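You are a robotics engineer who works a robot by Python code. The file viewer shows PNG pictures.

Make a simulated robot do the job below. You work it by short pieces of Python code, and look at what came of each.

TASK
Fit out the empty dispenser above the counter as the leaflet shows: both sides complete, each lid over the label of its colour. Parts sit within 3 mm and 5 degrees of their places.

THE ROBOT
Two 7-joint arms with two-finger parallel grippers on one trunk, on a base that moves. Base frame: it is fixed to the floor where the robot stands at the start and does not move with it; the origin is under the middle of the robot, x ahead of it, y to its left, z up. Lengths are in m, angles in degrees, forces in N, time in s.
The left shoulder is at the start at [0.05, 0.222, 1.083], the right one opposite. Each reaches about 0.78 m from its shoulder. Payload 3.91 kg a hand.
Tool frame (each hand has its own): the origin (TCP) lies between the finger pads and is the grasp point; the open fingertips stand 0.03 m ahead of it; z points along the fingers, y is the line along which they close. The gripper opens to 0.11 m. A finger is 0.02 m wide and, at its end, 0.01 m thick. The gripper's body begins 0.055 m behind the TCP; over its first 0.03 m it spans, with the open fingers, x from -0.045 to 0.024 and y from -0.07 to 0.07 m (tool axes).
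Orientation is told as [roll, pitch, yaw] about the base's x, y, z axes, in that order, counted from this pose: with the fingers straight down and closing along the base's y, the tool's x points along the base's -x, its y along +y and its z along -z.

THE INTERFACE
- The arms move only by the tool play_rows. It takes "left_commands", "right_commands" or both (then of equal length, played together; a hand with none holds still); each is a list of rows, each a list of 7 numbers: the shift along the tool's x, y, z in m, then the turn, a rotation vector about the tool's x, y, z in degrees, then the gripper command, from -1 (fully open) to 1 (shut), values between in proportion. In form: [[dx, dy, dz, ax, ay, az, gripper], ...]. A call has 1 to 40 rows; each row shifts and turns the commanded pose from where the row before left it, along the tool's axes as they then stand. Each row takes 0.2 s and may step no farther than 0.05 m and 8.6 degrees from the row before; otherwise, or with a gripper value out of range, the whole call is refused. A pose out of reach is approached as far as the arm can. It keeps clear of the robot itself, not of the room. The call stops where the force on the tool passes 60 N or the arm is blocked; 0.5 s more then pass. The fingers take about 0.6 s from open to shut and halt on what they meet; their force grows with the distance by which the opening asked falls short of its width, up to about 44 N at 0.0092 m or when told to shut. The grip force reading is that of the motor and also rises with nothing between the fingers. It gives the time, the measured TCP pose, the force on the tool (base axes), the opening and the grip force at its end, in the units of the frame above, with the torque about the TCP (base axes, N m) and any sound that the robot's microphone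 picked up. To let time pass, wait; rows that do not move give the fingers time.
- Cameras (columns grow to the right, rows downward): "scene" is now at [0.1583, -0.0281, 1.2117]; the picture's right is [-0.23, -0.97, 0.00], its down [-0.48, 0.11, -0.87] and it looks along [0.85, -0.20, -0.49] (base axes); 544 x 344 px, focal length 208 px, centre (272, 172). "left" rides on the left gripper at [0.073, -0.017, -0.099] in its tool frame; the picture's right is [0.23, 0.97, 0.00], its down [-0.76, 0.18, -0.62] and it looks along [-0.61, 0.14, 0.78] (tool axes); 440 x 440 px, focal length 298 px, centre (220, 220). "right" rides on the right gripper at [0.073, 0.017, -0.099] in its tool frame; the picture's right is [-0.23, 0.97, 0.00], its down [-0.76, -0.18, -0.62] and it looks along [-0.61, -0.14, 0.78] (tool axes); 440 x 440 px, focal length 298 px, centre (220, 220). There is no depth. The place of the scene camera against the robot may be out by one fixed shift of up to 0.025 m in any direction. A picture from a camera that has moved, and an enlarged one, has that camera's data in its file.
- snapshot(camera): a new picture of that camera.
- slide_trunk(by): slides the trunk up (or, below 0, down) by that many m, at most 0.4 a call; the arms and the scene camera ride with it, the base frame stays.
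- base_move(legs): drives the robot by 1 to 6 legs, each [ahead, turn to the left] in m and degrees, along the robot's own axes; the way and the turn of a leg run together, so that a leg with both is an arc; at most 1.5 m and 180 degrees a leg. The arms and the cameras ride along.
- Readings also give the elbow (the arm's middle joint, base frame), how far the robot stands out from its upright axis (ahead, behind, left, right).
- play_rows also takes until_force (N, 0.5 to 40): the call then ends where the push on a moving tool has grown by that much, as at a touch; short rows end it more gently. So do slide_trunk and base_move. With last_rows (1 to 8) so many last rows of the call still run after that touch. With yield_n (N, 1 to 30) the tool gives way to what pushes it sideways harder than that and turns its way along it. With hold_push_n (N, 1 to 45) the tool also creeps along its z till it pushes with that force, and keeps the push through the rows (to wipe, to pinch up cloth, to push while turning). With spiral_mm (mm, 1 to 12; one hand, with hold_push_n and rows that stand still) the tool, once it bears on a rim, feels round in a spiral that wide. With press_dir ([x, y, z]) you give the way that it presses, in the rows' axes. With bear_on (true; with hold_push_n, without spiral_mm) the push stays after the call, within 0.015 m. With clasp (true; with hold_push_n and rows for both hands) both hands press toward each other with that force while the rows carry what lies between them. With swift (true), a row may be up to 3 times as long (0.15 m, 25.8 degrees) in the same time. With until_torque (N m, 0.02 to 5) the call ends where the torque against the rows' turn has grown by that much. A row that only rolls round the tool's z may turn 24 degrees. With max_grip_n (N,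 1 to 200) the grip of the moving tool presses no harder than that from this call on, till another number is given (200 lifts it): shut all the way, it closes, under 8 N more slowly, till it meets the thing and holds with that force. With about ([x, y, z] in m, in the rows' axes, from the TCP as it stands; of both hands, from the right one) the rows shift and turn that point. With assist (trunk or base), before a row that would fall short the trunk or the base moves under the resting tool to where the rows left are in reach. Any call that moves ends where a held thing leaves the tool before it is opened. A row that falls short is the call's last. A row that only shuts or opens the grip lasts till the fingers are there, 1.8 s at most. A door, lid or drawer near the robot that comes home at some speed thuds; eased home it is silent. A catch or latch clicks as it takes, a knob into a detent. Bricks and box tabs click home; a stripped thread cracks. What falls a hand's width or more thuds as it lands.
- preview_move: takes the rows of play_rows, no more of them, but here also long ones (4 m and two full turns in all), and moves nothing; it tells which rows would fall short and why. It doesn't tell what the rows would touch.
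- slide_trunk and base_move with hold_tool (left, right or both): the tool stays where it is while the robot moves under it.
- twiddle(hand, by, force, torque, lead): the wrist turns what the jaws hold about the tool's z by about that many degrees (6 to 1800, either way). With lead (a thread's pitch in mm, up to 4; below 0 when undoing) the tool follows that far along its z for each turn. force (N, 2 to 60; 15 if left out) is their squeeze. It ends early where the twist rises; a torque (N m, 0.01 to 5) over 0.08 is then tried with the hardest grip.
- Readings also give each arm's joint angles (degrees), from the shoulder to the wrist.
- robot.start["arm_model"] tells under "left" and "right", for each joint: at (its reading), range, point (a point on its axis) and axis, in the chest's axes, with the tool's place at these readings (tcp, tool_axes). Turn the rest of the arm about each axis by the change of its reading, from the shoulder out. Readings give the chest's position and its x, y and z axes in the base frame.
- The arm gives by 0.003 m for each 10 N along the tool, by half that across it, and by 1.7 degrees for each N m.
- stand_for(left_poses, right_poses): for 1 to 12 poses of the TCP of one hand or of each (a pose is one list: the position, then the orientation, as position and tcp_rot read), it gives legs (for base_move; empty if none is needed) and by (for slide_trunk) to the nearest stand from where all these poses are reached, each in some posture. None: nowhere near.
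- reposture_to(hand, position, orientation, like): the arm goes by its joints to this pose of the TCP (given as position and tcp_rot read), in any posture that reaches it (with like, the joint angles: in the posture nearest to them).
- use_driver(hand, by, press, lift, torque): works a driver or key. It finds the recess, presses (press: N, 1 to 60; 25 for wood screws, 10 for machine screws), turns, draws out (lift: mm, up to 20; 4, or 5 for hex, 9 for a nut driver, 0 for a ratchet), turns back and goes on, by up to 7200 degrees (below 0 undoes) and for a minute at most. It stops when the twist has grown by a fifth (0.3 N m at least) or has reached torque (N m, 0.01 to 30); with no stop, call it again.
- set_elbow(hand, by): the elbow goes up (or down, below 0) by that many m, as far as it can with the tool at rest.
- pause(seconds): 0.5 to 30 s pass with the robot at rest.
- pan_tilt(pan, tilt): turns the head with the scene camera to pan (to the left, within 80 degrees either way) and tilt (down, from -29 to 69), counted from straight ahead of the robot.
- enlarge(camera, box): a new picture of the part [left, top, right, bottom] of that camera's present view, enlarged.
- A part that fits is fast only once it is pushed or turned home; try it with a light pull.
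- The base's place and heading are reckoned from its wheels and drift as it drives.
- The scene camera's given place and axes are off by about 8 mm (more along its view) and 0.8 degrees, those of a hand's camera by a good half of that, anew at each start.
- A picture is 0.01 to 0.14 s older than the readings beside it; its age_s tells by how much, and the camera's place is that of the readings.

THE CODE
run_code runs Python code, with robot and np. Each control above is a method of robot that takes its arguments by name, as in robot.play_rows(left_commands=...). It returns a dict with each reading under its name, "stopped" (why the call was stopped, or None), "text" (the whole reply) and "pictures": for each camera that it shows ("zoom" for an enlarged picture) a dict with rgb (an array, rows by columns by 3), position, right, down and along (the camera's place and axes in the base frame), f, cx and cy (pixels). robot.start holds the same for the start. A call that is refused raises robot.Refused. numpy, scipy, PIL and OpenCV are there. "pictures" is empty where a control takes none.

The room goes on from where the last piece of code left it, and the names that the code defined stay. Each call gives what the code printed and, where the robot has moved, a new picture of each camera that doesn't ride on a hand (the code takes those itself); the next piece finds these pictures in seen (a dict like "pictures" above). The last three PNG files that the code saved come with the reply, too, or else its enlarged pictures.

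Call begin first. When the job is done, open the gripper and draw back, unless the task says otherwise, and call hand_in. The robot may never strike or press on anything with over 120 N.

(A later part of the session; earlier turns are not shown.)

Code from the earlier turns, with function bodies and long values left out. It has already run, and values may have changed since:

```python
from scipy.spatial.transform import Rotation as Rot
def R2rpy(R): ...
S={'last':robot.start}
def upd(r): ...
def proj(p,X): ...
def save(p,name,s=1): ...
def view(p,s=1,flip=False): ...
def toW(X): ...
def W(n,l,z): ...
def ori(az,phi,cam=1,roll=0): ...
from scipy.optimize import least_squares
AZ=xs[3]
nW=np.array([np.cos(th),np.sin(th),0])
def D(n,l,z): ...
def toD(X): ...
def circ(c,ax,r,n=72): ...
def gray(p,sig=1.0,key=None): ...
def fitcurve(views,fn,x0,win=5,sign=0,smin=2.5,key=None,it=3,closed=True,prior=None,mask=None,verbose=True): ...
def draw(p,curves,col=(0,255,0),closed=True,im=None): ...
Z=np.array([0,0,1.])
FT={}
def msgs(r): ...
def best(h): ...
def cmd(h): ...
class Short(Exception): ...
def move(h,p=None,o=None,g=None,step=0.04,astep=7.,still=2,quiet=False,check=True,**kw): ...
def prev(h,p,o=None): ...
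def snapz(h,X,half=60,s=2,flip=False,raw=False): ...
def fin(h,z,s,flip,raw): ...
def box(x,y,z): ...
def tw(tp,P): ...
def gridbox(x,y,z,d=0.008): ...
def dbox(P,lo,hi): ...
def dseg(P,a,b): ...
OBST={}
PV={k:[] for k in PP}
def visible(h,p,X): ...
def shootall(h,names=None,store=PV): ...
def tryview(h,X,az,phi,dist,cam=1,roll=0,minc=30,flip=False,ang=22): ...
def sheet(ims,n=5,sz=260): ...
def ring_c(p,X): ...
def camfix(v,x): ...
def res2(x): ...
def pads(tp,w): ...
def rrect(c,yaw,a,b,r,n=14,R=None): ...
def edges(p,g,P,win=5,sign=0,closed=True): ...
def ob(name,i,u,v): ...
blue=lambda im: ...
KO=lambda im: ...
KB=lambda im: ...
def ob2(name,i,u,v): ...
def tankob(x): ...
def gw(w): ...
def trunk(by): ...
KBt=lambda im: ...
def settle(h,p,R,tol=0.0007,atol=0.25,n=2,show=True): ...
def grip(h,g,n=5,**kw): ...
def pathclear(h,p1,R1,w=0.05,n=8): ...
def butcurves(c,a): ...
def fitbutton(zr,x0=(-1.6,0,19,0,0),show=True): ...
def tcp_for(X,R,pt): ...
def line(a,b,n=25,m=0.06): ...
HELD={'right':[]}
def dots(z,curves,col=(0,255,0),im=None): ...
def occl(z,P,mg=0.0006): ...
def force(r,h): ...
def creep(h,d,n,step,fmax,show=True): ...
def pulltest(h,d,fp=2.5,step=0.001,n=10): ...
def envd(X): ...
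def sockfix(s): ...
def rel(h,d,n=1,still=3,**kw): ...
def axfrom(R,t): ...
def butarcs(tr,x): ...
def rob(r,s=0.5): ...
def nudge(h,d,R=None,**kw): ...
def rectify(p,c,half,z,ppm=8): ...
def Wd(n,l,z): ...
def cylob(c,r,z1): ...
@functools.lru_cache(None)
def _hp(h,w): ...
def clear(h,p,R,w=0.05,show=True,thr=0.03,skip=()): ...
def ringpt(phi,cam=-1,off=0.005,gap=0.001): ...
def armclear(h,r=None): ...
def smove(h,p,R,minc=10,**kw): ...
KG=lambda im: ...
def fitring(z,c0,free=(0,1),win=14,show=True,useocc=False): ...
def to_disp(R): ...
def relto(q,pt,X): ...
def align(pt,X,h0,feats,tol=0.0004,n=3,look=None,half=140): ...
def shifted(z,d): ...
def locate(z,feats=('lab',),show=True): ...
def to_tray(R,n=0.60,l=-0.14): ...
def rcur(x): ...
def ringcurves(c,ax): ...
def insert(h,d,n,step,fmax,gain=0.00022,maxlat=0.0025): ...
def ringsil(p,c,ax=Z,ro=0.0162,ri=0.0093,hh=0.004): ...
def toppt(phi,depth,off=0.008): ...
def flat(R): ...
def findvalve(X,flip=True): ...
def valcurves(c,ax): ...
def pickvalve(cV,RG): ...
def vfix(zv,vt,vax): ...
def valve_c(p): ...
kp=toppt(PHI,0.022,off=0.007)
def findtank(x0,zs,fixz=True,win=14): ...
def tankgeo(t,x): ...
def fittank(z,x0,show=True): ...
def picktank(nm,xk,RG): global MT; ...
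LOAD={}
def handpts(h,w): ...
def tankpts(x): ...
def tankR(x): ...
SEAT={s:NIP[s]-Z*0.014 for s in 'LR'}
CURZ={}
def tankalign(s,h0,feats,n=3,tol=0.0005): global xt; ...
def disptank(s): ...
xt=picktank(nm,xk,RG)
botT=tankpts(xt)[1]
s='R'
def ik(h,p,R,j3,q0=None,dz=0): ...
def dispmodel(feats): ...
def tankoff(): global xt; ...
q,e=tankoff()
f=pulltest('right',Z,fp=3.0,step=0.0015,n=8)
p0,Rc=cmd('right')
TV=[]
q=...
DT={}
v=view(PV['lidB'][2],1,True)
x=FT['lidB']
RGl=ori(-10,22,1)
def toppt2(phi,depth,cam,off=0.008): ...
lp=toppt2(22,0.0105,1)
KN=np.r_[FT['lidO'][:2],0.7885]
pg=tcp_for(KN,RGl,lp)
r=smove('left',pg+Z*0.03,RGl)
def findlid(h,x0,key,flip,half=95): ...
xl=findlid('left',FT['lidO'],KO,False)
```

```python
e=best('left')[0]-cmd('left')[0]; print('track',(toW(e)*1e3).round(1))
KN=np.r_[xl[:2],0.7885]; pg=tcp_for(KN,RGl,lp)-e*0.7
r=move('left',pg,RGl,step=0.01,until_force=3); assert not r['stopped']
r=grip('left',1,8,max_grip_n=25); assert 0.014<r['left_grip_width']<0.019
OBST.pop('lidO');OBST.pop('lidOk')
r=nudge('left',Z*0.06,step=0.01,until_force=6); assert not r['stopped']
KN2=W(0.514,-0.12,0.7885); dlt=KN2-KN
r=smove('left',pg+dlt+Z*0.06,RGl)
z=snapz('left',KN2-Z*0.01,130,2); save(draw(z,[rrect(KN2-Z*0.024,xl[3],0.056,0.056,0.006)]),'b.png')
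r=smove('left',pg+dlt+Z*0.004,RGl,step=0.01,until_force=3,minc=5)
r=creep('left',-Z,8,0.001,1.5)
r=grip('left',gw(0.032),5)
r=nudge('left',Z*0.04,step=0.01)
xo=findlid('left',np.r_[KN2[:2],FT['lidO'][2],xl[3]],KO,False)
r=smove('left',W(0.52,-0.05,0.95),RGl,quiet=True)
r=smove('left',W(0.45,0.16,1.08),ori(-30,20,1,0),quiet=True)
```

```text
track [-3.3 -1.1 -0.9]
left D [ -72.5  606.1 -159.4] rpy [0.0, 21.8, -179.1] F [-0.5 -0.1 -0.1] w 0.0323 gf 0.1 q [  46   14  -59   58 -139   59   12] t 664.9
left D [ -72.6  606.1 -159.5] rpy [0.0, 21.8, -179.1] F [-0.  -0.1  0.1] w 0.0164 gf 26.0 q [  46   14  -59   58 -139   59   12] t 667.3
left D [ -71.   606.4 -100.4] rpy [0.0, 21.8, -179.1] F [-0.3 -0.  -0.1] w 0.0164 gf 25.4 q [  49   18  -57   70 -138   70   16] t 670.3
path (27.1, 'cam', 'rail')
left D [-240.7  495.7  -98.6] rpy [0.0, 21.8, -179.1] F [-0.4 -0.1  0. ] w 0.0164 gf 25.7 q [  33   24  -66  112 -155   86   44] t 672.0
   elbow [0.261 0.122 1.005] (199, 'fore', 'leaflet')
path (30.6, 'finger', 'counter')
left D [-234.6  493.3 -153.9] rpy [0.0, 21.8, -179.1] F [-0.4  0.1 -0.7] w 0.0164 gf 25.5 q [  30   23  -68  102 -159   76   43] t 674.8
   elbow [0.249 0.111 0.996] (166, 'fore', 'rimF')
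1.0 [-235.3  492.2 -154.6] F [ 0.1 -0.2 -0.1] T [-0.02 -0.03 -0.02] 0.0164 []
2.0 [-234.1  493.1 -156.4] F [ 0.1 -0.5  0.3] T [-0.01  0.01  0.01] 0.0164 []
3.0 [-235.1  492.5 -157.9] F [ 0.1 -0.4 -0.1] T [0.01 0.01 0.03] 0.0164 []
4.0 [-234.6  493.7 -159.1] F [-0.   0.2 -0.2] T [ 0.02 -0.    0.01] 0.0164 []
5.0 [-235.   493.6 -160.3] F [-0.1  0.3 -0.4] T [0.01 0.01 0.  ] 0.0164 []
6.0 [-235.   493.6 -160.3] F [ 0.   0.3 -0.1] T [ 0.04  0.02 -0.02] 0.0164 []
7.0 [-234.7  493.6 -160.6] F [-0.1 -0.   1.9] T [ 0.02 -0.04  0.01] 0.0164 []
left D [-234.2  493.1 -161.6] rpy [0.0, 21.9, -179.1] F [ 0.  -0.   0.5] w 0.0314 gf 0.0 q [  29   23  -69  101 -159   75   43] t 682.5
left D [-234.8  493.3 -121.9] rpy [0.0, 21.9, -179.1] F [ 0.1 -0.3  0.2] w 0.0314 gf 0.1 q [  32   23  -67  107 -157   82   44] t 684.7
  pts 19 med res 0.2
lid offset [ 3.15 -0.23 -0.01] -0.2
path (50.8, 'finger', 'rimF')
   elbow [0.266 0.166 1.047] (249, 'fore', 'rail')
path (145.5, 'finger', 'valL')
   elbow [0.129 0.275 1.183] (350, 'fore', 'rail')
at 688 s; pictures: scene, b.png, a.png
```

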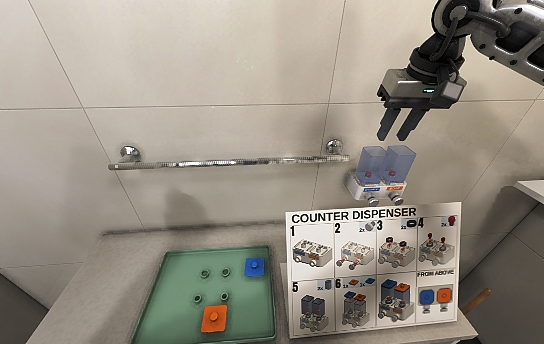

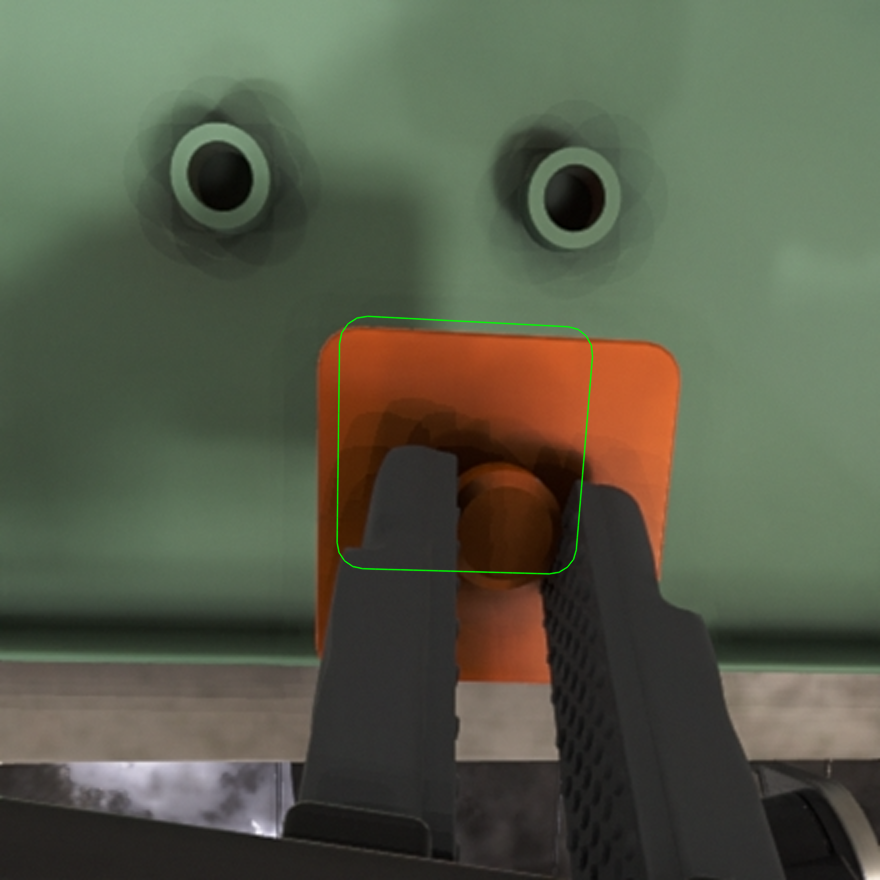

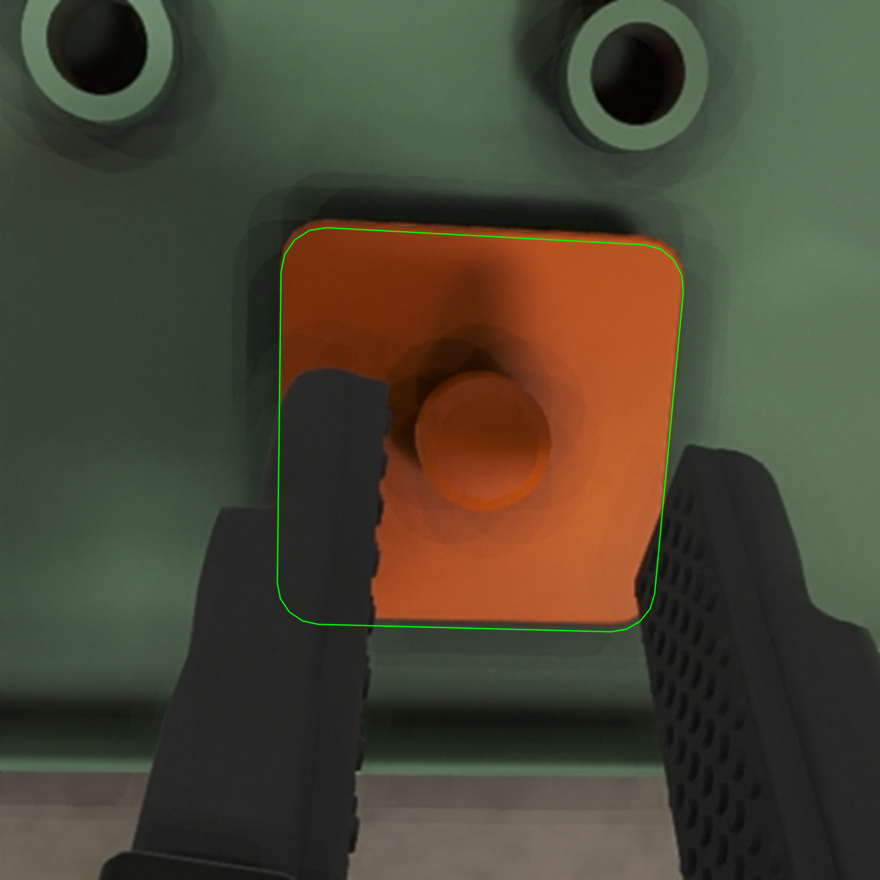

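```python
xo=np.r_[W(0.5182,-0.1202,0)[:2],FT['lidO'][2],-1.0]
PHI=18; lp=toppt(PHI,0.0108,off=0.007); DY=-8
RG=ori(xo[3]+DY,PHI,-1); pg=tcp_for(np.r_[xo[:2],0.7885],RG,lp)
clear('right',pg,RG,0.032,skip=[('finger','counter')])
r=smove('right',W(0.56,-0.18,1.14),RG,quiet=True)
r=smove('right',pg+Z*0.12,RG,quiet=True)
r=smove('right',pg+Z*0.03,RG,step=0.02,until_force=3)
xl=findlid('right',xo,KO,True)
```

```text
[(29.3, 'finger', 'valR')]
path (102.5, 'finger', 'leaflet')
   elbow [ 0.542 -0.459  1.302] (221, 'fore', 'wall')
path (111.5, 'finger', 'leaflet')
right D [-231.8  494.1  -34.2] rpy [0.5, -18.0, 2.2] F [ 0.3  0.6 -0.6] w 0.0317 gf 0.1 q [  82    4 -106   99 -116   85  -57] t 692.3
   elbow [ 0.534 -0.378  1.192] (122, 'fore', 'leaflet')
path (45.9, 'finger', 'valR')
right D [-232.2  491.6 -128.5] rpy [-0.1, -18.1, 1.9] F [-0.3  0.3 -0. ] w 0.0317 gf 0.1 q [  72    1 -113   88 -124   76  -57] t 696.6
   elbow [ 0.519 -0.362  1.142] (88, 'fore', 'leaflet')
  pts 75 med res 0.17
lid offset [-1.12 -0.01  0.18] 0.13
at 697 s; pictures: scene, a.png
```

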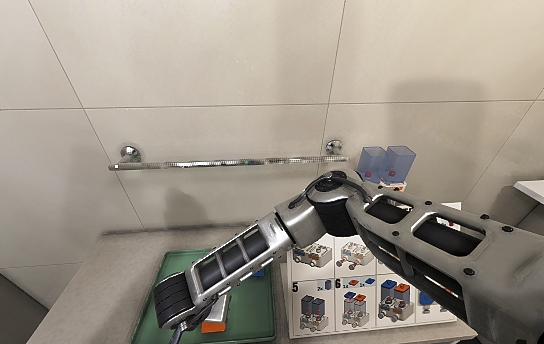

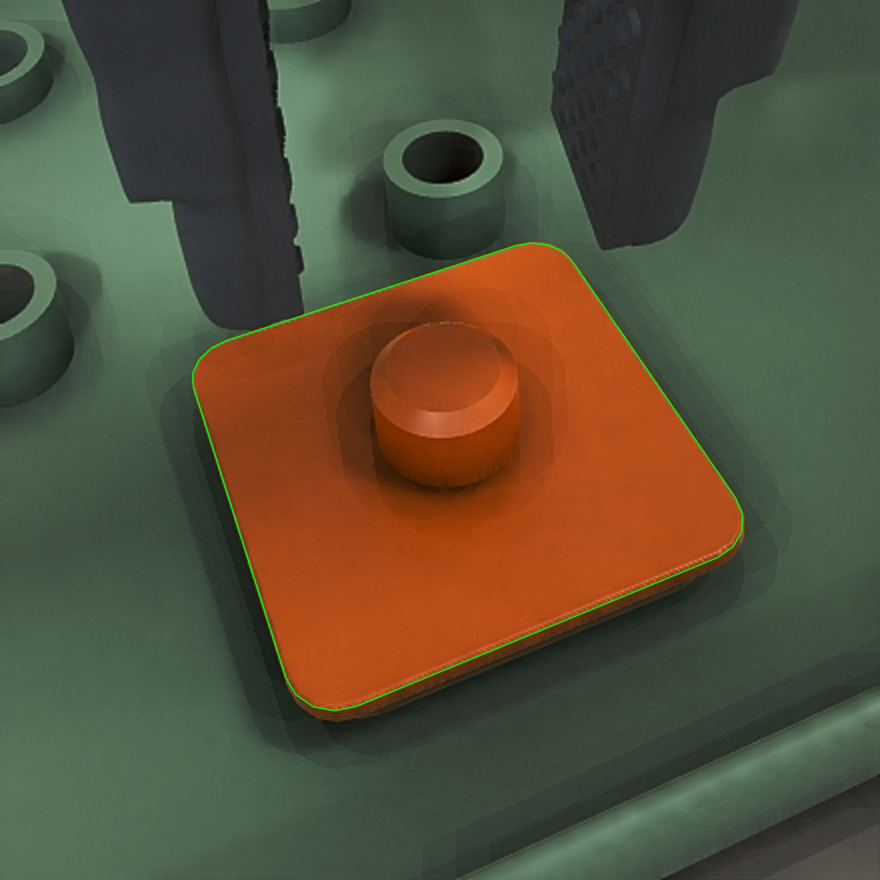

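```python
def lidgeo(t,x):
    M=t[1]@Rot.from_rotvec(x[3:6],degrees=True).as_matrix()@ML; c=tw(t,np.array(x[:3])/1e3)
    return c+rrect([0,0,0],-AZ,0.056,0.056,0.0061)@M.T, c+circ([0,0,0.0131],Z,0.007,36)@M.T
def fitlid(z,x0,key,pri=(0.7,0.7,0.5,0.7,0.7,0.7)):
    t=z['tool']; g=gray(z,1.0,key); g2=gray(z,1.0); x=np.array(x0,float)
    for w in (10,5,4):
        A,B=lidgeo(t,x); E=[edges(z,g,A,w,-1),edges(z,g2,B,w,0)]; oks=[(E[0][2]>2)&occl(z,A),(E[1][2]>1.0)&occl(z,B)]
        def data(x): return np.concatenate([((proj(z,P)-e[0])*e[1]).sum(1)[ok] for P,e,ok in zip(lidgeo(t,x),E,oks)])
        s=least_squares(lambda x:np.r_[rob(data(x),w/4)/2,(x-x0)/pri],x); x=s.x
    print('lid in tool',x.round(2),[int(o.sum()) for o in oks],np.median(np.abs(data(x))).round(2)); return x
def picklid(xl,RG,key):
    global ML
    e=best('right')[0]-cmd('right')[0]; print('track',(toW(e)*1e3).round(1))
    pg=tcp_for(np.r_[xl[:2],0.7885],RG,lp)-e*0.7
    r=move('right',pg,RG,step=0.01,until_force=3); assert not r['stopped']
    z=snapz('right',xl[:3],105,2,True); t=z['tool']; ML=t[1].T@Rot.from_euler('z',xl[3]+AZ,degrees=True).as_matrix()
    x0=fitlid(z,np.r_[t[1].T@(xl[:3]-t[0])*1e3,0,0,0],key,(1.5,1.5,1,0.2,0.2,0.2))
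    print('corner over plate',(ML.T@(np.array([0.01,0,0.03])-x0[:3]/1e3))*1e3-[0,0,1.1])
    r=grip('right',1,8,max_grip_n=35); assert 0.014<r['right_grip_width']<0.019
    r=nudge('right',Z*0.04,step=0.008,until_force=6); assert not r['stopped']
    z=snapz('right',tw(best('right'),x0[:3]/1e3),105,2,True); x=fitlid(z,x0,key)
    save(draw(z,lidgeo(z['tool'],x)),'a.png'); return x
xd=picklid(xl,RG,KO)
```

```text
track [-1.  -0.9  0.8]
right D [-231.2  492.8 -159.1] rpy [-0.1, -18.1, 1.9] F [0.4 0.  0. ] w 0.0317 gf 0.1 q [  69    0 -116   83 -127   73  -57] t 698.4
lid in tool [ 3.99  1.1  33.95 -0.08  0.07  0.01] [51, 32] 0.56
corner over plate [-7.0241 -0.082   0.7899]
right D [-231.1  492.8 -158.9] rpy [-0.1, -18.1, 1.8] F [-0.   0.   0.2] w 0.0164 gf 31.6 q [  69    0 -116   83 -127   73  -57] t 700.6
right D [-230.9  491.6 -118.6] rpy [-0.1, -18.1, 1.8] F [ 0.1 -0.4 -0.1] w 0.0164 gf 32.0 q [  74    2 -113   89 -124   77  -56] t 702.8
lid in tool [ 4.02  0.09 34.06  0.03  0.3   0.02] [39, 28] 0.28
at 703 s; pictures: scene, a.png
```

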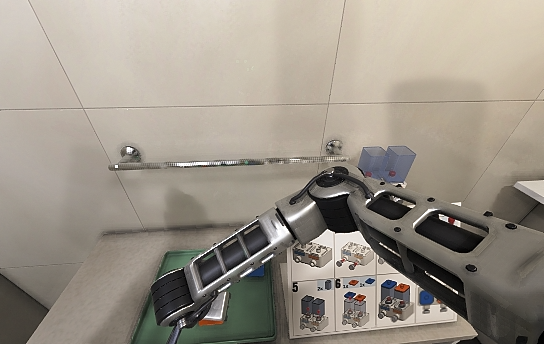

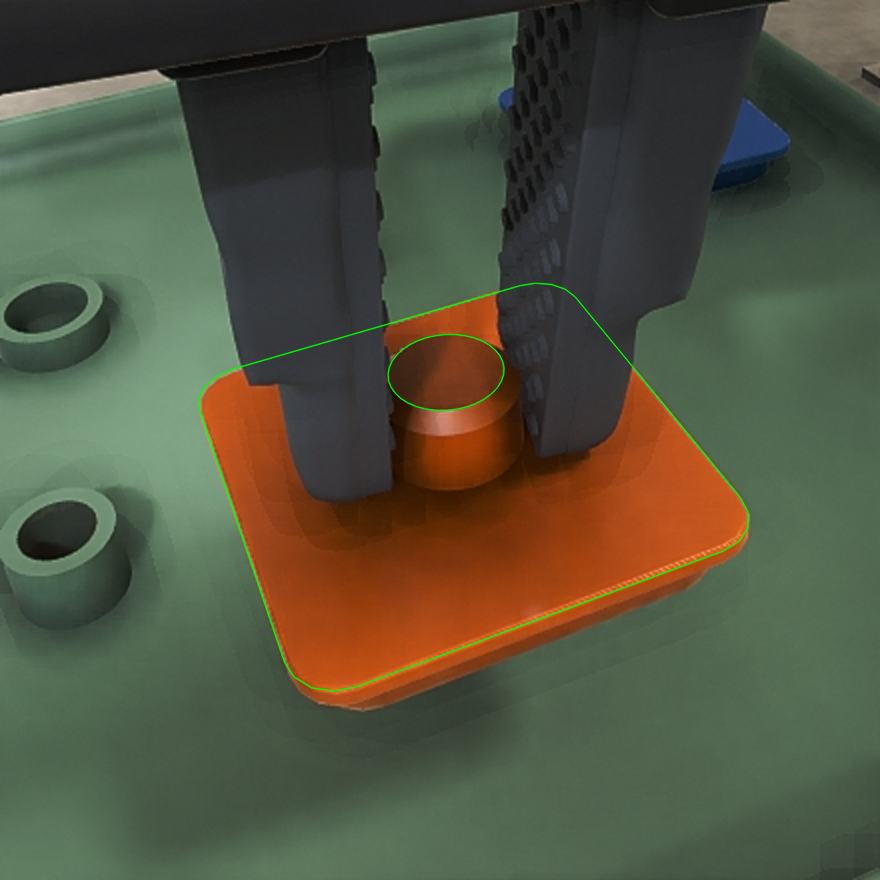

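```python
def lidM(x): return Rot.from_rotvec(x[3:6],degrees=True).as_matrix()@ML
def lidR(x,s): return Rot.from_euler('z',AZ+DT[s][3],degrees=True).as_matrix()@lidM(x).T
def plug(x): return x[:3]/1e3+lidM(x)@[0,0,-0.0109]
RIM={s_:DT[s_][:3]+Z*0.0006 for s_ in 'LR'}
_dm3=dispmodel
def dispmodel(feats):
    M=_dm3(feats)
    for s_ in 'LR':
        if 'rim'+s_ in feats: M.append((rrect(DT[s_][:3],DT[s_][3],0.0545,0.0545,0.0061),'b',('r',6),True))
    return M
def lidload(x):
    LOAD['right']=x[:3]/1e3+gridbox((-0.0285,0.0285),(-0.0285,0.0285),(-0.011,0.001))@lidM(x).T
    HELD['right']=[(plug(x),lidM(x)[:,2],0.034,0.012)]
def lidoff(s,feats,key):
    global xd
    z=snapz('right',D(0.02,0.0,0.07),150,2,True); CURZ['z']=z; q=locate(z,feats)
    z2=snapz('right',tw(z['tool'],xd[:3]/1e3),105,2,True); xd=fitlid(z2,xd,key,(0.3,0.3,0.3,0.3,0.3,0.3))
    e=relto(q,plug(xd),RIM[s]); rv=Rot.from_matrix(q['tool'][1]@lidR(xd,s).T).as_rotvec(degrees=True); print(' off',(e*1e3).round(2),'turn',toW(rv).round(2)); return q,e,rv
lidload(xd); s='R'; RP=lidR(xd,s); print(R2rpy(RP))
p0,Rc=cmd('right')
r=smove('right',W(0.53,-0.13,0.95),Rc,quiet=True)
r=smove('right',W(0.56,-0.18,1.15),RP,quiet=True)
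r=smove('right',W(0.66,-0.52,1.19),RP,quiet=True)
ph=tcp_for(RIM[s],RP,plug(xd))
r=smove('right',ph+Z*0.05,RP)
r=smove('right',ph+Z*0.010,RP,minc=5,step=0.01,until_force=3)
q,e,rv=lidoff(s,('lab','rimL','valL'),KO); save(dots(q,q['model']),'a.png')
```

```text
[ -0.1047 -18.4051   2.0613]
path (27.9, 'load', 'valR')
   elbow [ 0.543 -0.393  1.206] (134, 'fore', 'leaflet')
path (96.4, 'load', 'leaflet')
   elbow [ 0.54  -0.458  1.312] (222, 'fore', 'wall')
path (81.1, 'load', 'rail')
   elbow [ 0.408 -0.7    1.264] (171, 'fore', 'wall')
path (17.0, 'load', 'wall')
right D [ 25.2 -39.9 205.9] rpy [-0.4, -18.2, 1.8] F [ 0.3 -0.8 -0. ] w 0.0164 gf 32.2 q [ 103   70  -85   67  -99   91 -160] t 709.8
   elbow [ 0.436 -0.679  1.267] (64, 'fore', 'wall')
path (9.5, 'load', 'dtR')
right D [ 25.9 -38.9 167.5] rpy [-0.4, -18.2, 1.8] F [ 0.2  0.2 -0.2] w 0.0164 gf 31.2 q [  98   72  -86   70  -99   85 -158] t 712.0
   elbow [ 0.429 -0.684  1.257] (63, 'fore', 'wall')
coarse [ 0.1  1.4 -2.3] locate [ 0.73 -0.98  1.64] [0.05 0.13 0.1 ] n 114 med 0.26
lid in tool [ 3.97  0.1  34.06  0.06  0.34  0.04] [8, 28] 0.24
 off [-0.46 -1.26 10.79] turn [-0.12  0.41 -0.23]
at 712 s; pictures: scene, a.png
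```

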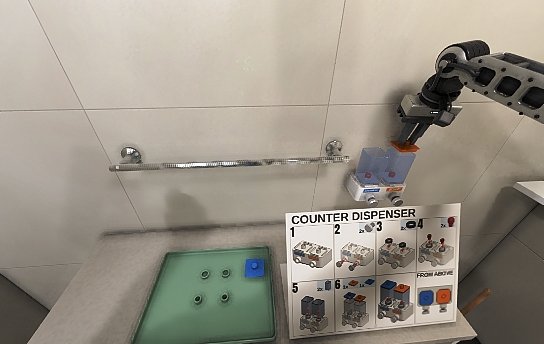

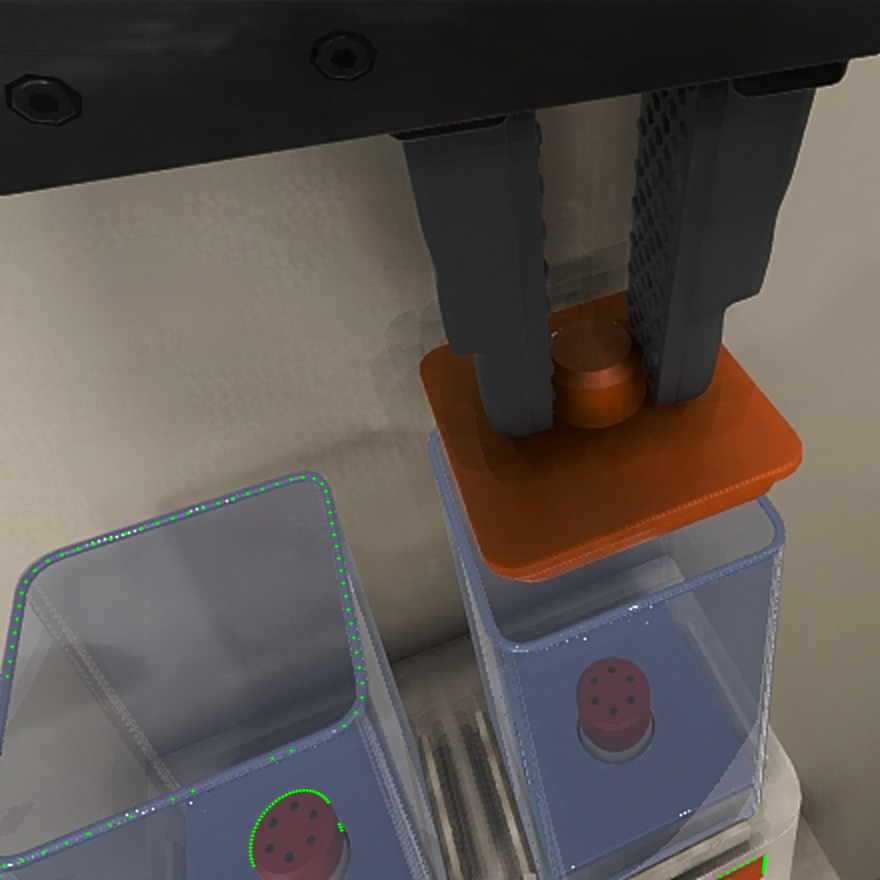

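```python
def lidoff(s,feats):
    z=snapz('right',D(0.02,0.0,0.085),150,2,True); CURZ['z']=z; q=locate(z,feats)
    e=relto(q,plug(xd),RIM[s]); rv=Rot.from_matrix(q['tool'][1]@lidR(xd,s).T).as_rotvec(degrees=True); print(' off',(e*1e3).round(2),'turn',toW(rv).round(2)); return q,e,rv
def lidalign(s,feats,h0=0.003,n=4):
    for i in range(n):
        q,e,rv=lidoff(s,feats); b=plug(xd)
        if np.hypot(e[0],e[1])<0.0005 and abs(e[2]-h0)<0.001 and np.linalg.norm(rv)<0.45: break
        assert np.hypot(e[0],e[1])<0.005 and abs(e[2]-h0)<0.015 and np.linalg.norm(rv)<3
        if i<n-1:
            p0,Rc=cmd('right'); R1=Rot.from_rotvec(-rv,degrees=True).as_matrix()@Rc if np.linalg.norm(rv)>0.3 else Rc
            k=1 if i==0 else 0.7
            nudge('right',W(-e[0],-e[1],h0-e[2])*k+Rc@b-R1@b,R1,step=0.004,quiet=True,still=3,until_force=3)
    return q,e
FEAT=('rimL','rimR','valL','valR')
q,e=lidalign(s,FEAT); save(dots(q,q['model']),'b.png')
assert np.hypot(e[0],e[1])<0.0008
r=insert('right',-Z,14,0.0015,9)
z=snapz('right',RIM[s]+Z*0.002,100,2,True); save(z,'a.png')
```

```text
coarse [ 0.1  0.5 -1.8] locate [ 0.62 -0.13  1.36] [0.08 0.18 0.04] n 159 med 0.19
 off [-0.65 -1.33 10.92] turn [-0.09  0.46 -0.29]
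coarse [ 0.5 -0.1 -0.9] locate [ 0.51 -0.22  0.79] [ 0.01  0.16 -0.07] n 152 med 0.19
 off [ 0.63 -0.64  2.8 ] turn [-0.12 -0.07  0.25]
coarse [ 0.5 -0.1 -0.9] locate [ 0.56 -0.27  0.75] [ 0.03  0.16 -0.06] n 158 med 0.19
 off [ 0.73 -0.57  2.98] turn [-0.1  -0.08  0.26]
coarse [ 0.7 -0.1 -0.7] locate [ 0.49 -0.31  0.72] [0.01 0.16 0.03] n 163 med 0.16
 off [-0.18  0.51  3.77] turn [-0.11 -0.08  0.25]
1.5 [ 25.3 -38.1 158.9] F [-0.2 -0.  -0. ] T [-0.01 -0.01 -0.01] 0.0164 []
3.0 [ 25.7 -37.5 157.2] F [ 0.1  0.1 -0.1] T [0.02 0.02 0.02] 0.0164 []
4.5 [ 24.9 -36.6 154.5] F [-0.1 -0.2 -0.2] T [-0.02 -0.03 -0.01] 0.0164 []
6.0 [ 25.4 -37.3 153.8] F [-0.6 -0.2 -0.2] T [-0.02  0.    0.02] 0.0164 []
7.5 [ 26.5 -37.4 152.6] F [-0.3  0.2 -0.3] T [-0.02  0.02 -0.03] 0.0164 []
9.0 [ 26.5 -36.6 151.1] F [ 0.2  0.  -0.6] T [-0.01  0.03  0.  ] 0.0164 []
10.5 [ 25.3 -37.8 149.4] F [0.  0.1 1. ] T [ 0.05  0.02 -0.01] 0.0164 []
12.0 [ 25.3 -37.8 149.1] F [ 0.5 -1.   3.2] T [ 0.05  0.04 -0.01] 0.0164 []
13.5 [ 25.2 -37.8 149. ] F [ 0.4 -1.2  5.4] T [ 0.06 -0.03  0.04] 0.0164 []
15.0 [ 25.1 -37.7 148.9] F [ 0.4 -1.5  7. ] T [ 0.09 -0.04 -0.01] 0.0164 []
16.5 [ 25.7 -36.9 148.3] F [ 0.1 -0.7  9.7] T [ 0.08 -0.02 -0.03] 0.0164 []
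side shift [ 0.3 -0.8  0. ]
at 725 s; pictures: scene, b.png, a.png
```

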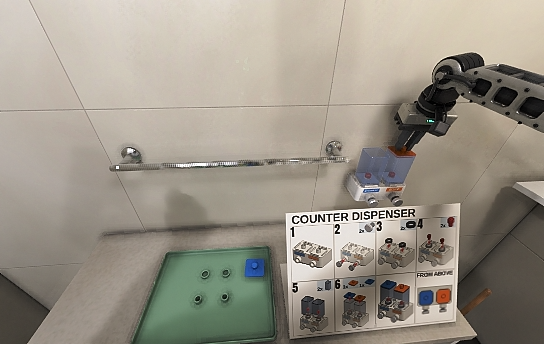

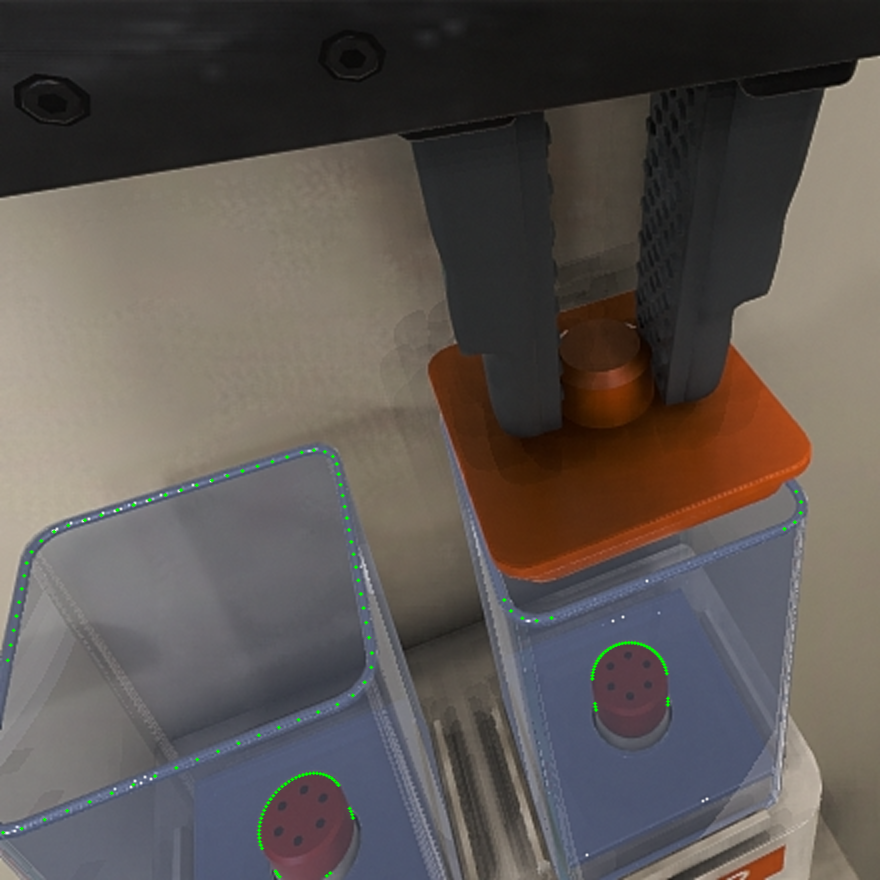

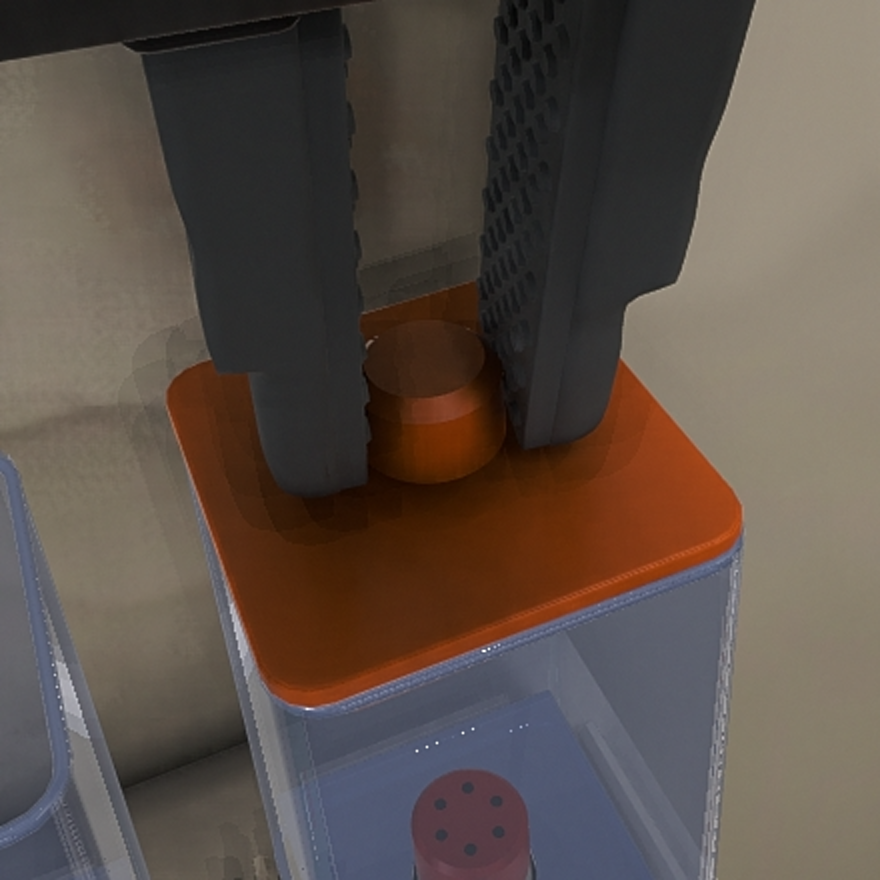

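```python
q,e,rv=lidoff(s,FEAT)
r=insert('right',-Z,10,0.0015,24)
q,e,rv=lidoff(s,FEAT)
z=snapz('right',RIM[s]+Z*0.002,100,2,True); save(z,'a.png')
```

```text
coarse [ 0.3 -0.2 -1.1] locate [ 0.07 -0.35  1.3 ] [0.08 0.21 0.02] n 156 med 0.17
 off [-0.13  0.71 -7.  ] turn [ 0.04 -0.56  0.14]
1.5 [ 25.6 -36.9 148.3] F [ 0.3 -0.7 11.4] T [ 0.04 -0.06 -0.06] 0.0164 []
3.0 [ 25.6 -36.8 148.3] F [-0.1 -0.6 13.3] T [ 0.03 -0.08 -0.07] 0.0164 []
4.5 [ 25.6 -36.8 148.3] F [-0.1 -1.1 16.5] T [-0.03 -0.06 -0.06] 0.0164 []
6.0 [ 25.5 -36.8 148.2] F [-0.3 -1.4 19.4] T [-0.04 -0.12 -0.03] 0.0164 []
7.5 [ 25.4 -36.8 148.2] F [-0.2 -1.5 20.7] T [-0.07 -0.13 -0.02] 0.0164 []
9.0 [ 25.3 -36.9 148.1] F [-0.4 -0.6 23.9] T [-0.08 -0.14 -0.05] 0.0164 []
10.5 [ 25.3 -36.8 148.1] F [-0.2 -2.1 25.4] T [-0.08 -0.19 -0.08] 0.0164 []
side shift [-0.2 -1.3  0. ]
coarse [ 0.6 -0.7 -0.5] locate [ 0.27 -0.17  0.49] [ 0.06  0.14 -0.04] n 154 med 0.17
 off [ 0.31  0.64 -7.11] turn [-0.14 -1.6   0.18]
at 732 s; pictures: scene, a.png
```

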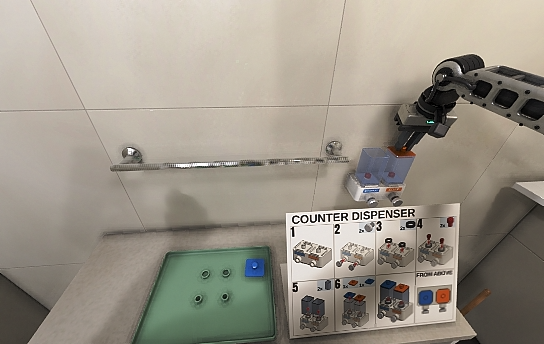

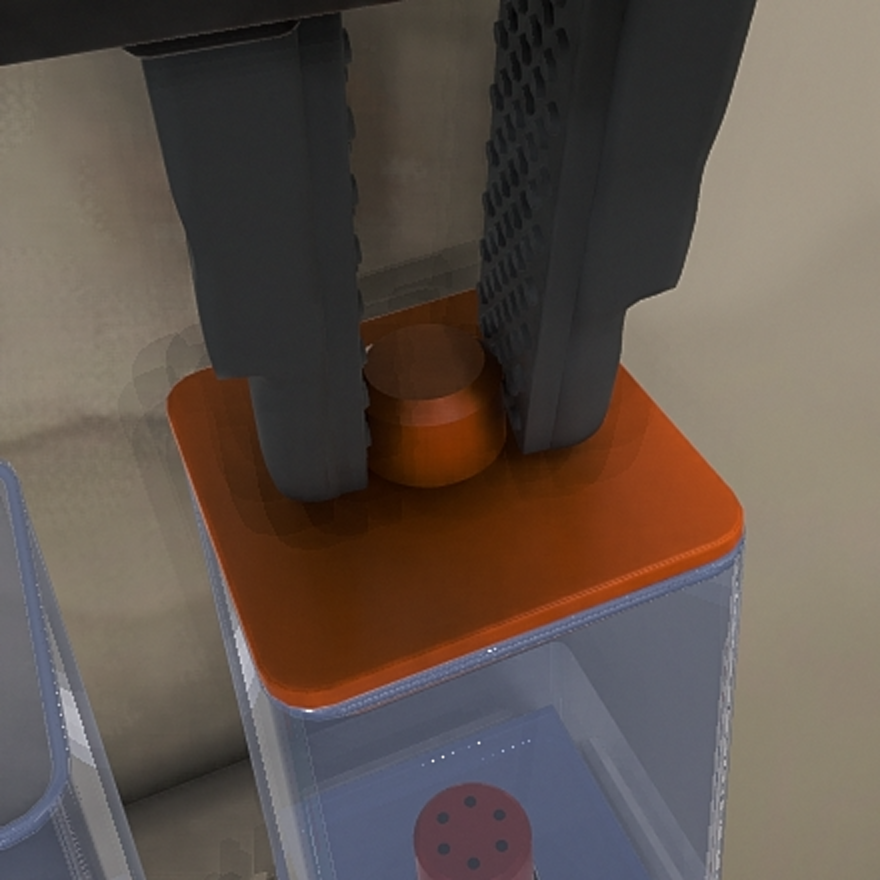

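```python
r=creep('right',Z,3,0.004,99)
r=insert('right',Z,6,0.0012,3.0)
```

```text
4.0 [ 25.4 -36.9 148.1] F [-0.4 -0.7 18.9] T [-0.03 -0.22 -0.05] 0.0164 []
8.0 [ 25.5 -36.9 148.1] F [-0.4 -0.1 12.6] T [-0.01 -0.13 -0.01] 0.0164 []
12.0 [ 25.7 -36.9 148.2] F [0.2 0.5 6.4] T [ 0.   -0.14 -0.01] 0.0164 []
1.2 [ 25.8 -37.  148.2] F [-0.1  0.9  4.8] T [ 0.01 -0.09 -0.01] 0.0164 []
2.4 [ 25.8 -37.1 148.2] F [0.2 1.  3.1] T [ 0.05 -0.12  0.02] 0.0164 []
3.6 [ 25.9 -37.9 149. ] F [-0.1  1.   1.9] T [ 0.07 -0.06  0.01] 0.0164 []
4.8 [ 25.7 -37.1 149.4] F [ 0.5  1.4 -0.1] T [ 0.04 -0.02  0.  ] 0.0164 []
6.0 [ 26.  -38.  151.8] F [-0.   0.3 -0.2] T [ 0.02 -0.    0.  ] 0.0164 []
7.2 [ 25.9 -37.9 151.9] F [ 0.3  0.  -0.3] T [ 0.03  0.   -0.01] 0.0164 []
side shift [0.1 0.8 0. ]
at 740 s; pictures: scene
```

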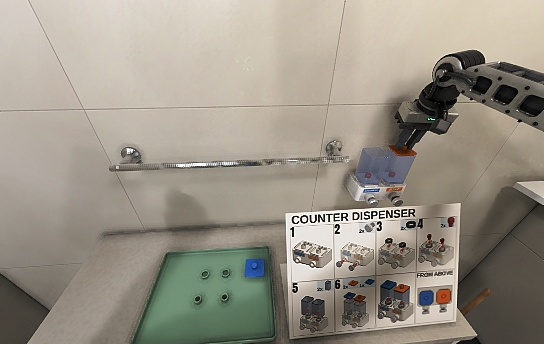

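```python
r=insert('right',-Z,8,0.0012,5)
r=creep('right',Z,1,0.002,99)
r=grip('right',gw(0.032),5)
LOAD.clear(); HELD['right']=[]
r=nudge('right',Z*0.04,step=0.01,until_force=5)
OBST['lidR']=lambda P: dbox(P,(0.006,-0.067,0.11),(0.063,-0.009,0.128))
LV=[]
for n_,l_,z_,az,phi in ((-0.02,-0.035,0.18,-6,15),(-0.075,-0.03,0.15,-6,35),(-0.07,-0.01,0.145,-8,52)):
    R=ori(az,phi,-1); p=D(n_,l_,z_)
    try: r=smove('right',p,R,quiet=True,g=gw(0.11))
    except Short as ex: print(ex); break
    z=snapz('right',RIM['R'],80,2,True); LV.append(z); print(toD(z['position']))
save(LV[-1],'a.png'); save(LV[0],'b.png')
```

```text
1.2 [ 25.6 -37.3 150.2] F [ 0.1 -0.2 -0.3] T [ 0.03 -0.02  0.  ] 0.0164 []
2.4 [ 27.6 -37.9 149.7] F [0.3 0.1 0.1] T [0.01 0.02 0.02] 0.0164 []
3.6 [ 25.9 -37.7 150. ] F [-0.1 -0.2  0.6] T [ 0.02 -0.05  0.03] 0.0164 []
4.8 [ 25.8 -37.7 149.8] F [ 0.1 -0.6  3.2] T [ 0.08 -0.07  0.01] 0.0164 []
6.0 [ 25.8 -37.7 149.8] F [ 0.4 -0.8  5.4] T [ 0.03 -0.04 -0.05] 0.0164 []
side shift [0. 0. 0.]
2.0 [ 25.8 -37.7 149.8] F [ 0.4 -0.5  2.4] T [ 0.04 -0.1  -0.04] 0.0164 []
right D [ 25.4 -38.  147.7] rpy [-0.1, -18.9, 2.4] F [-0.  -0.1  0.2] w 0.0326 gf 0.0 q [  95   73  -86   72  -99   82 -157] t 746.5
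right D [ 25.7 -38.3 188.4] rpy [0.0, -18.8, 2.4] F [-0.1 -0.2 -0.2] w 0.0326 gf 0.0 q [  99   71  -84   70 -100   88 -159] t 748.7
path (22.3, 'body', 'wall')
   elbow [ 0.398 -0.706  1.254] (100, 'fore', 'wall')
[-0.1197 -0.0057  0.2641]
path (36.6, 'finger', 'lidR')
   elbow [ 0.295 -0.745  1.232] (207, 'fore', 'leaflet')
[-0.1968  0.0028  0.196 ]
path (43.8, 'finger', 'dtL')
   elbow [ 0.272 -0.746  1.223] (176, 'fore', 'leaflet')
[-0.1989  0.0273  0.1526]
at 753 s; pictures: scene, a.png, b.png
```

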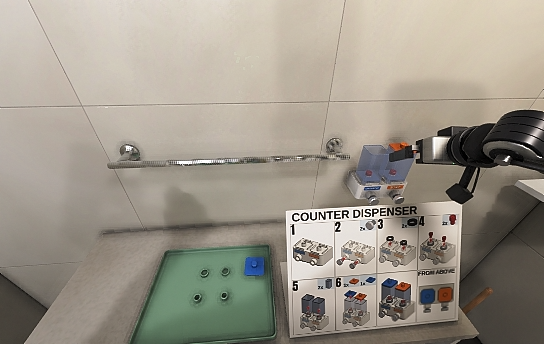

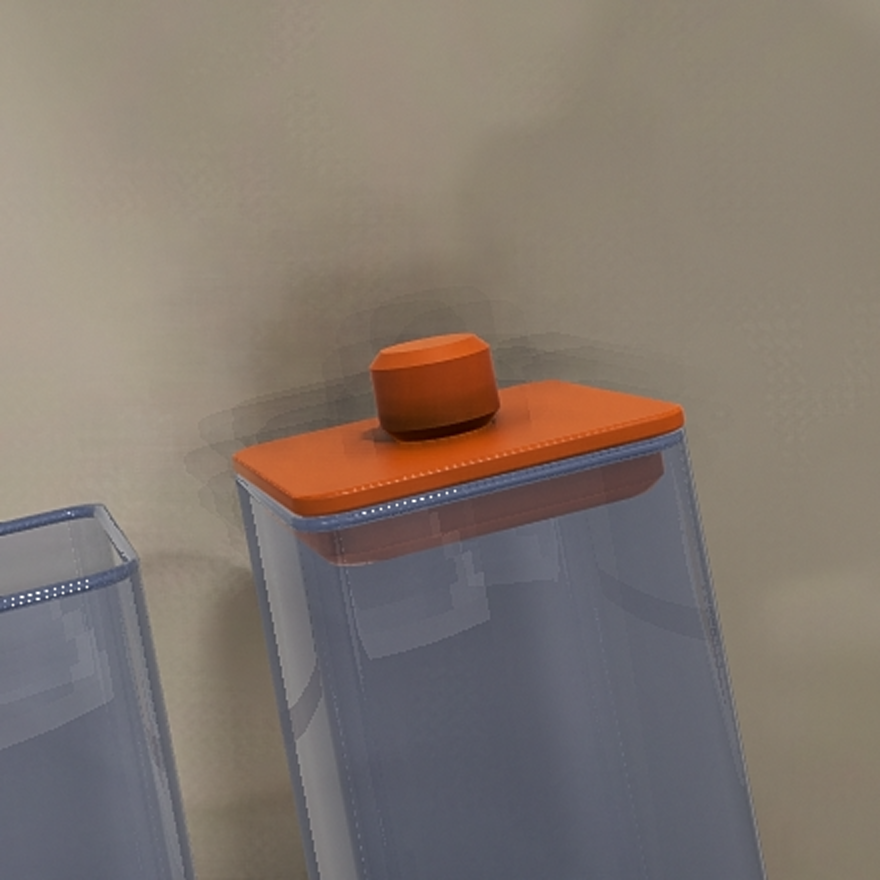

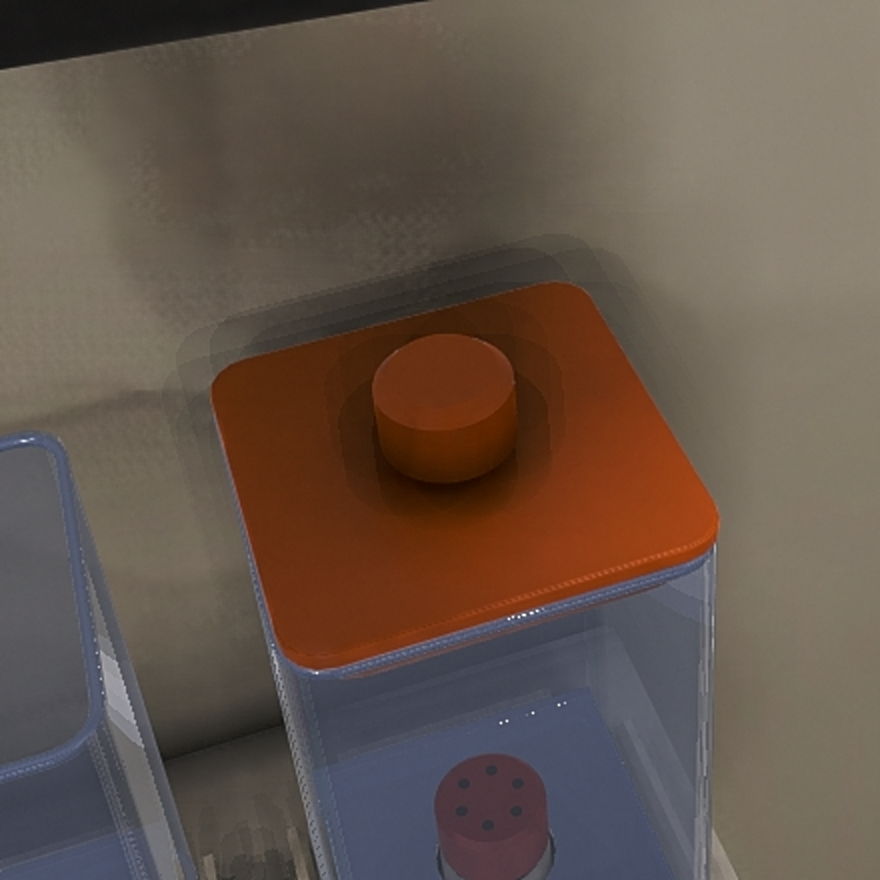

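```python
xb0=FT['lidB'][:4].copy(); xb0[3]-=90
PHI=17; lp=toppt(PHI,0.0108,off=0.007)
RG=ori(xb0[3]-5,PHI,-1); pg=tcp_for(np.r_[xb0[:2],0.7885],RG,lp)
clear('right',pg,RG,0.032,skip=[('finger','counter'),'lidBk'])
r=smove('right',W(0.65,-0.55,1.19),ori(-10,20,-1),quiet=True,g=gw(0.032))
r=smove('right',W(0.58,-0.20,1.14),ori(-60,8,-1),quiet=True)
r=smove('right',W(0.60,-0.17,1.0),RG,quiet=True)
r=upd(robot.set_elbow(hand='right',by=0.05)); print(msgs(r),toW(r['right_elbow']),r['right_joint angles'],armclear('right'))
prev('right',pg,RG)
r=smove('right',pg+Z*0.10,RG)
```

```text
[(1.7, 'finger', 'lidB')]
path (43.8, 'finger', 'dtL')
   elbow [ 0.386 -0.712  1.252] (185, 'fore', 'wall')
path (96.4, 'finger', 'leaflet')
   elbow [ 0.536 -0.465  1.303] (204, 'fore', 'wall')
path (75.5, 'body', 'rail')
   elbow [ 0.543 -0.394  1.237] (121, 'fore', 'rail')
[] [ 0.5354 -0.3781  1.2802] [101.0, 4.4, -117.2, 74.5, -72.1, 85.6, -2.3] (121, 'fore', 'rail')
every row is in reach
path (37.8, 'wrist', 'rail')
right D [-96.8 394.8 -57.4] rpy [0.2, -17.3, -87.7] F [ 0.3 -0.3 -0.3] w 0.0317 gf 0.2 q [  92    7 -124   65  -77   78  -11] t 761.7
   elbow [ 0.543 -0.392  1.229] (43, 'fore', 'rail')
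at 762 s; pictures: scene
```

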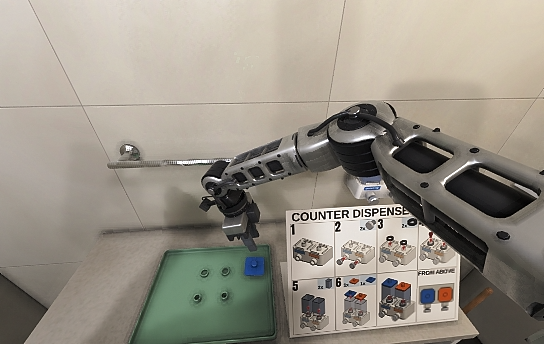

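```python
r=smove('right',pg+Z*0.06,RG,step=0.02,until_force=3)
r=smove('right',pg+Z*0.03,RG,step=0.02,until_force=3)
xl=findlid('right',xb0,KB,True)
q_,c_,el=ik('right',pg,RG,S['last']['right_joint angles'][2]); rr=dict(S['last']); rr['right_joint angles']=q_; print('predicted',el,armclear('right',rr))
```

```text
path (35.9, 'wrist', 'rail')
right D [ -97.1  395.3 -100.1] rpy [0.3, -17.4, -87.7] F [-0.2  0.3  0.1] w 0.0317 gf 0.1 q [  86    5 -125   60  -79   75  -12] t 763.8
   elbow [ 0.538 -0.382  1.199] (44, 'fore', 'rail')
path (20.1, 'finger', 'lidBk')
right D [ -96.4  394.5 -129.4] rpy [0.3, -17.3, -87.7] F [-0.1 -0.2  0.3] w 0.0317 gf 0.0 q [  82    3 -126   55  -80   73  -14] t 765.6
   elbow [ 0.533 -0.371  1.177] (31, 'fore', 'leaflet')
  pts 78 med res 0.35
lid offset [ 0.45  0.77 -0.15] -0.01
predicted [ 0.5244 -0.3614  1.1523] (15, 'fore', 'leaflet')
at 766 s; pictures: scene, a.png
```

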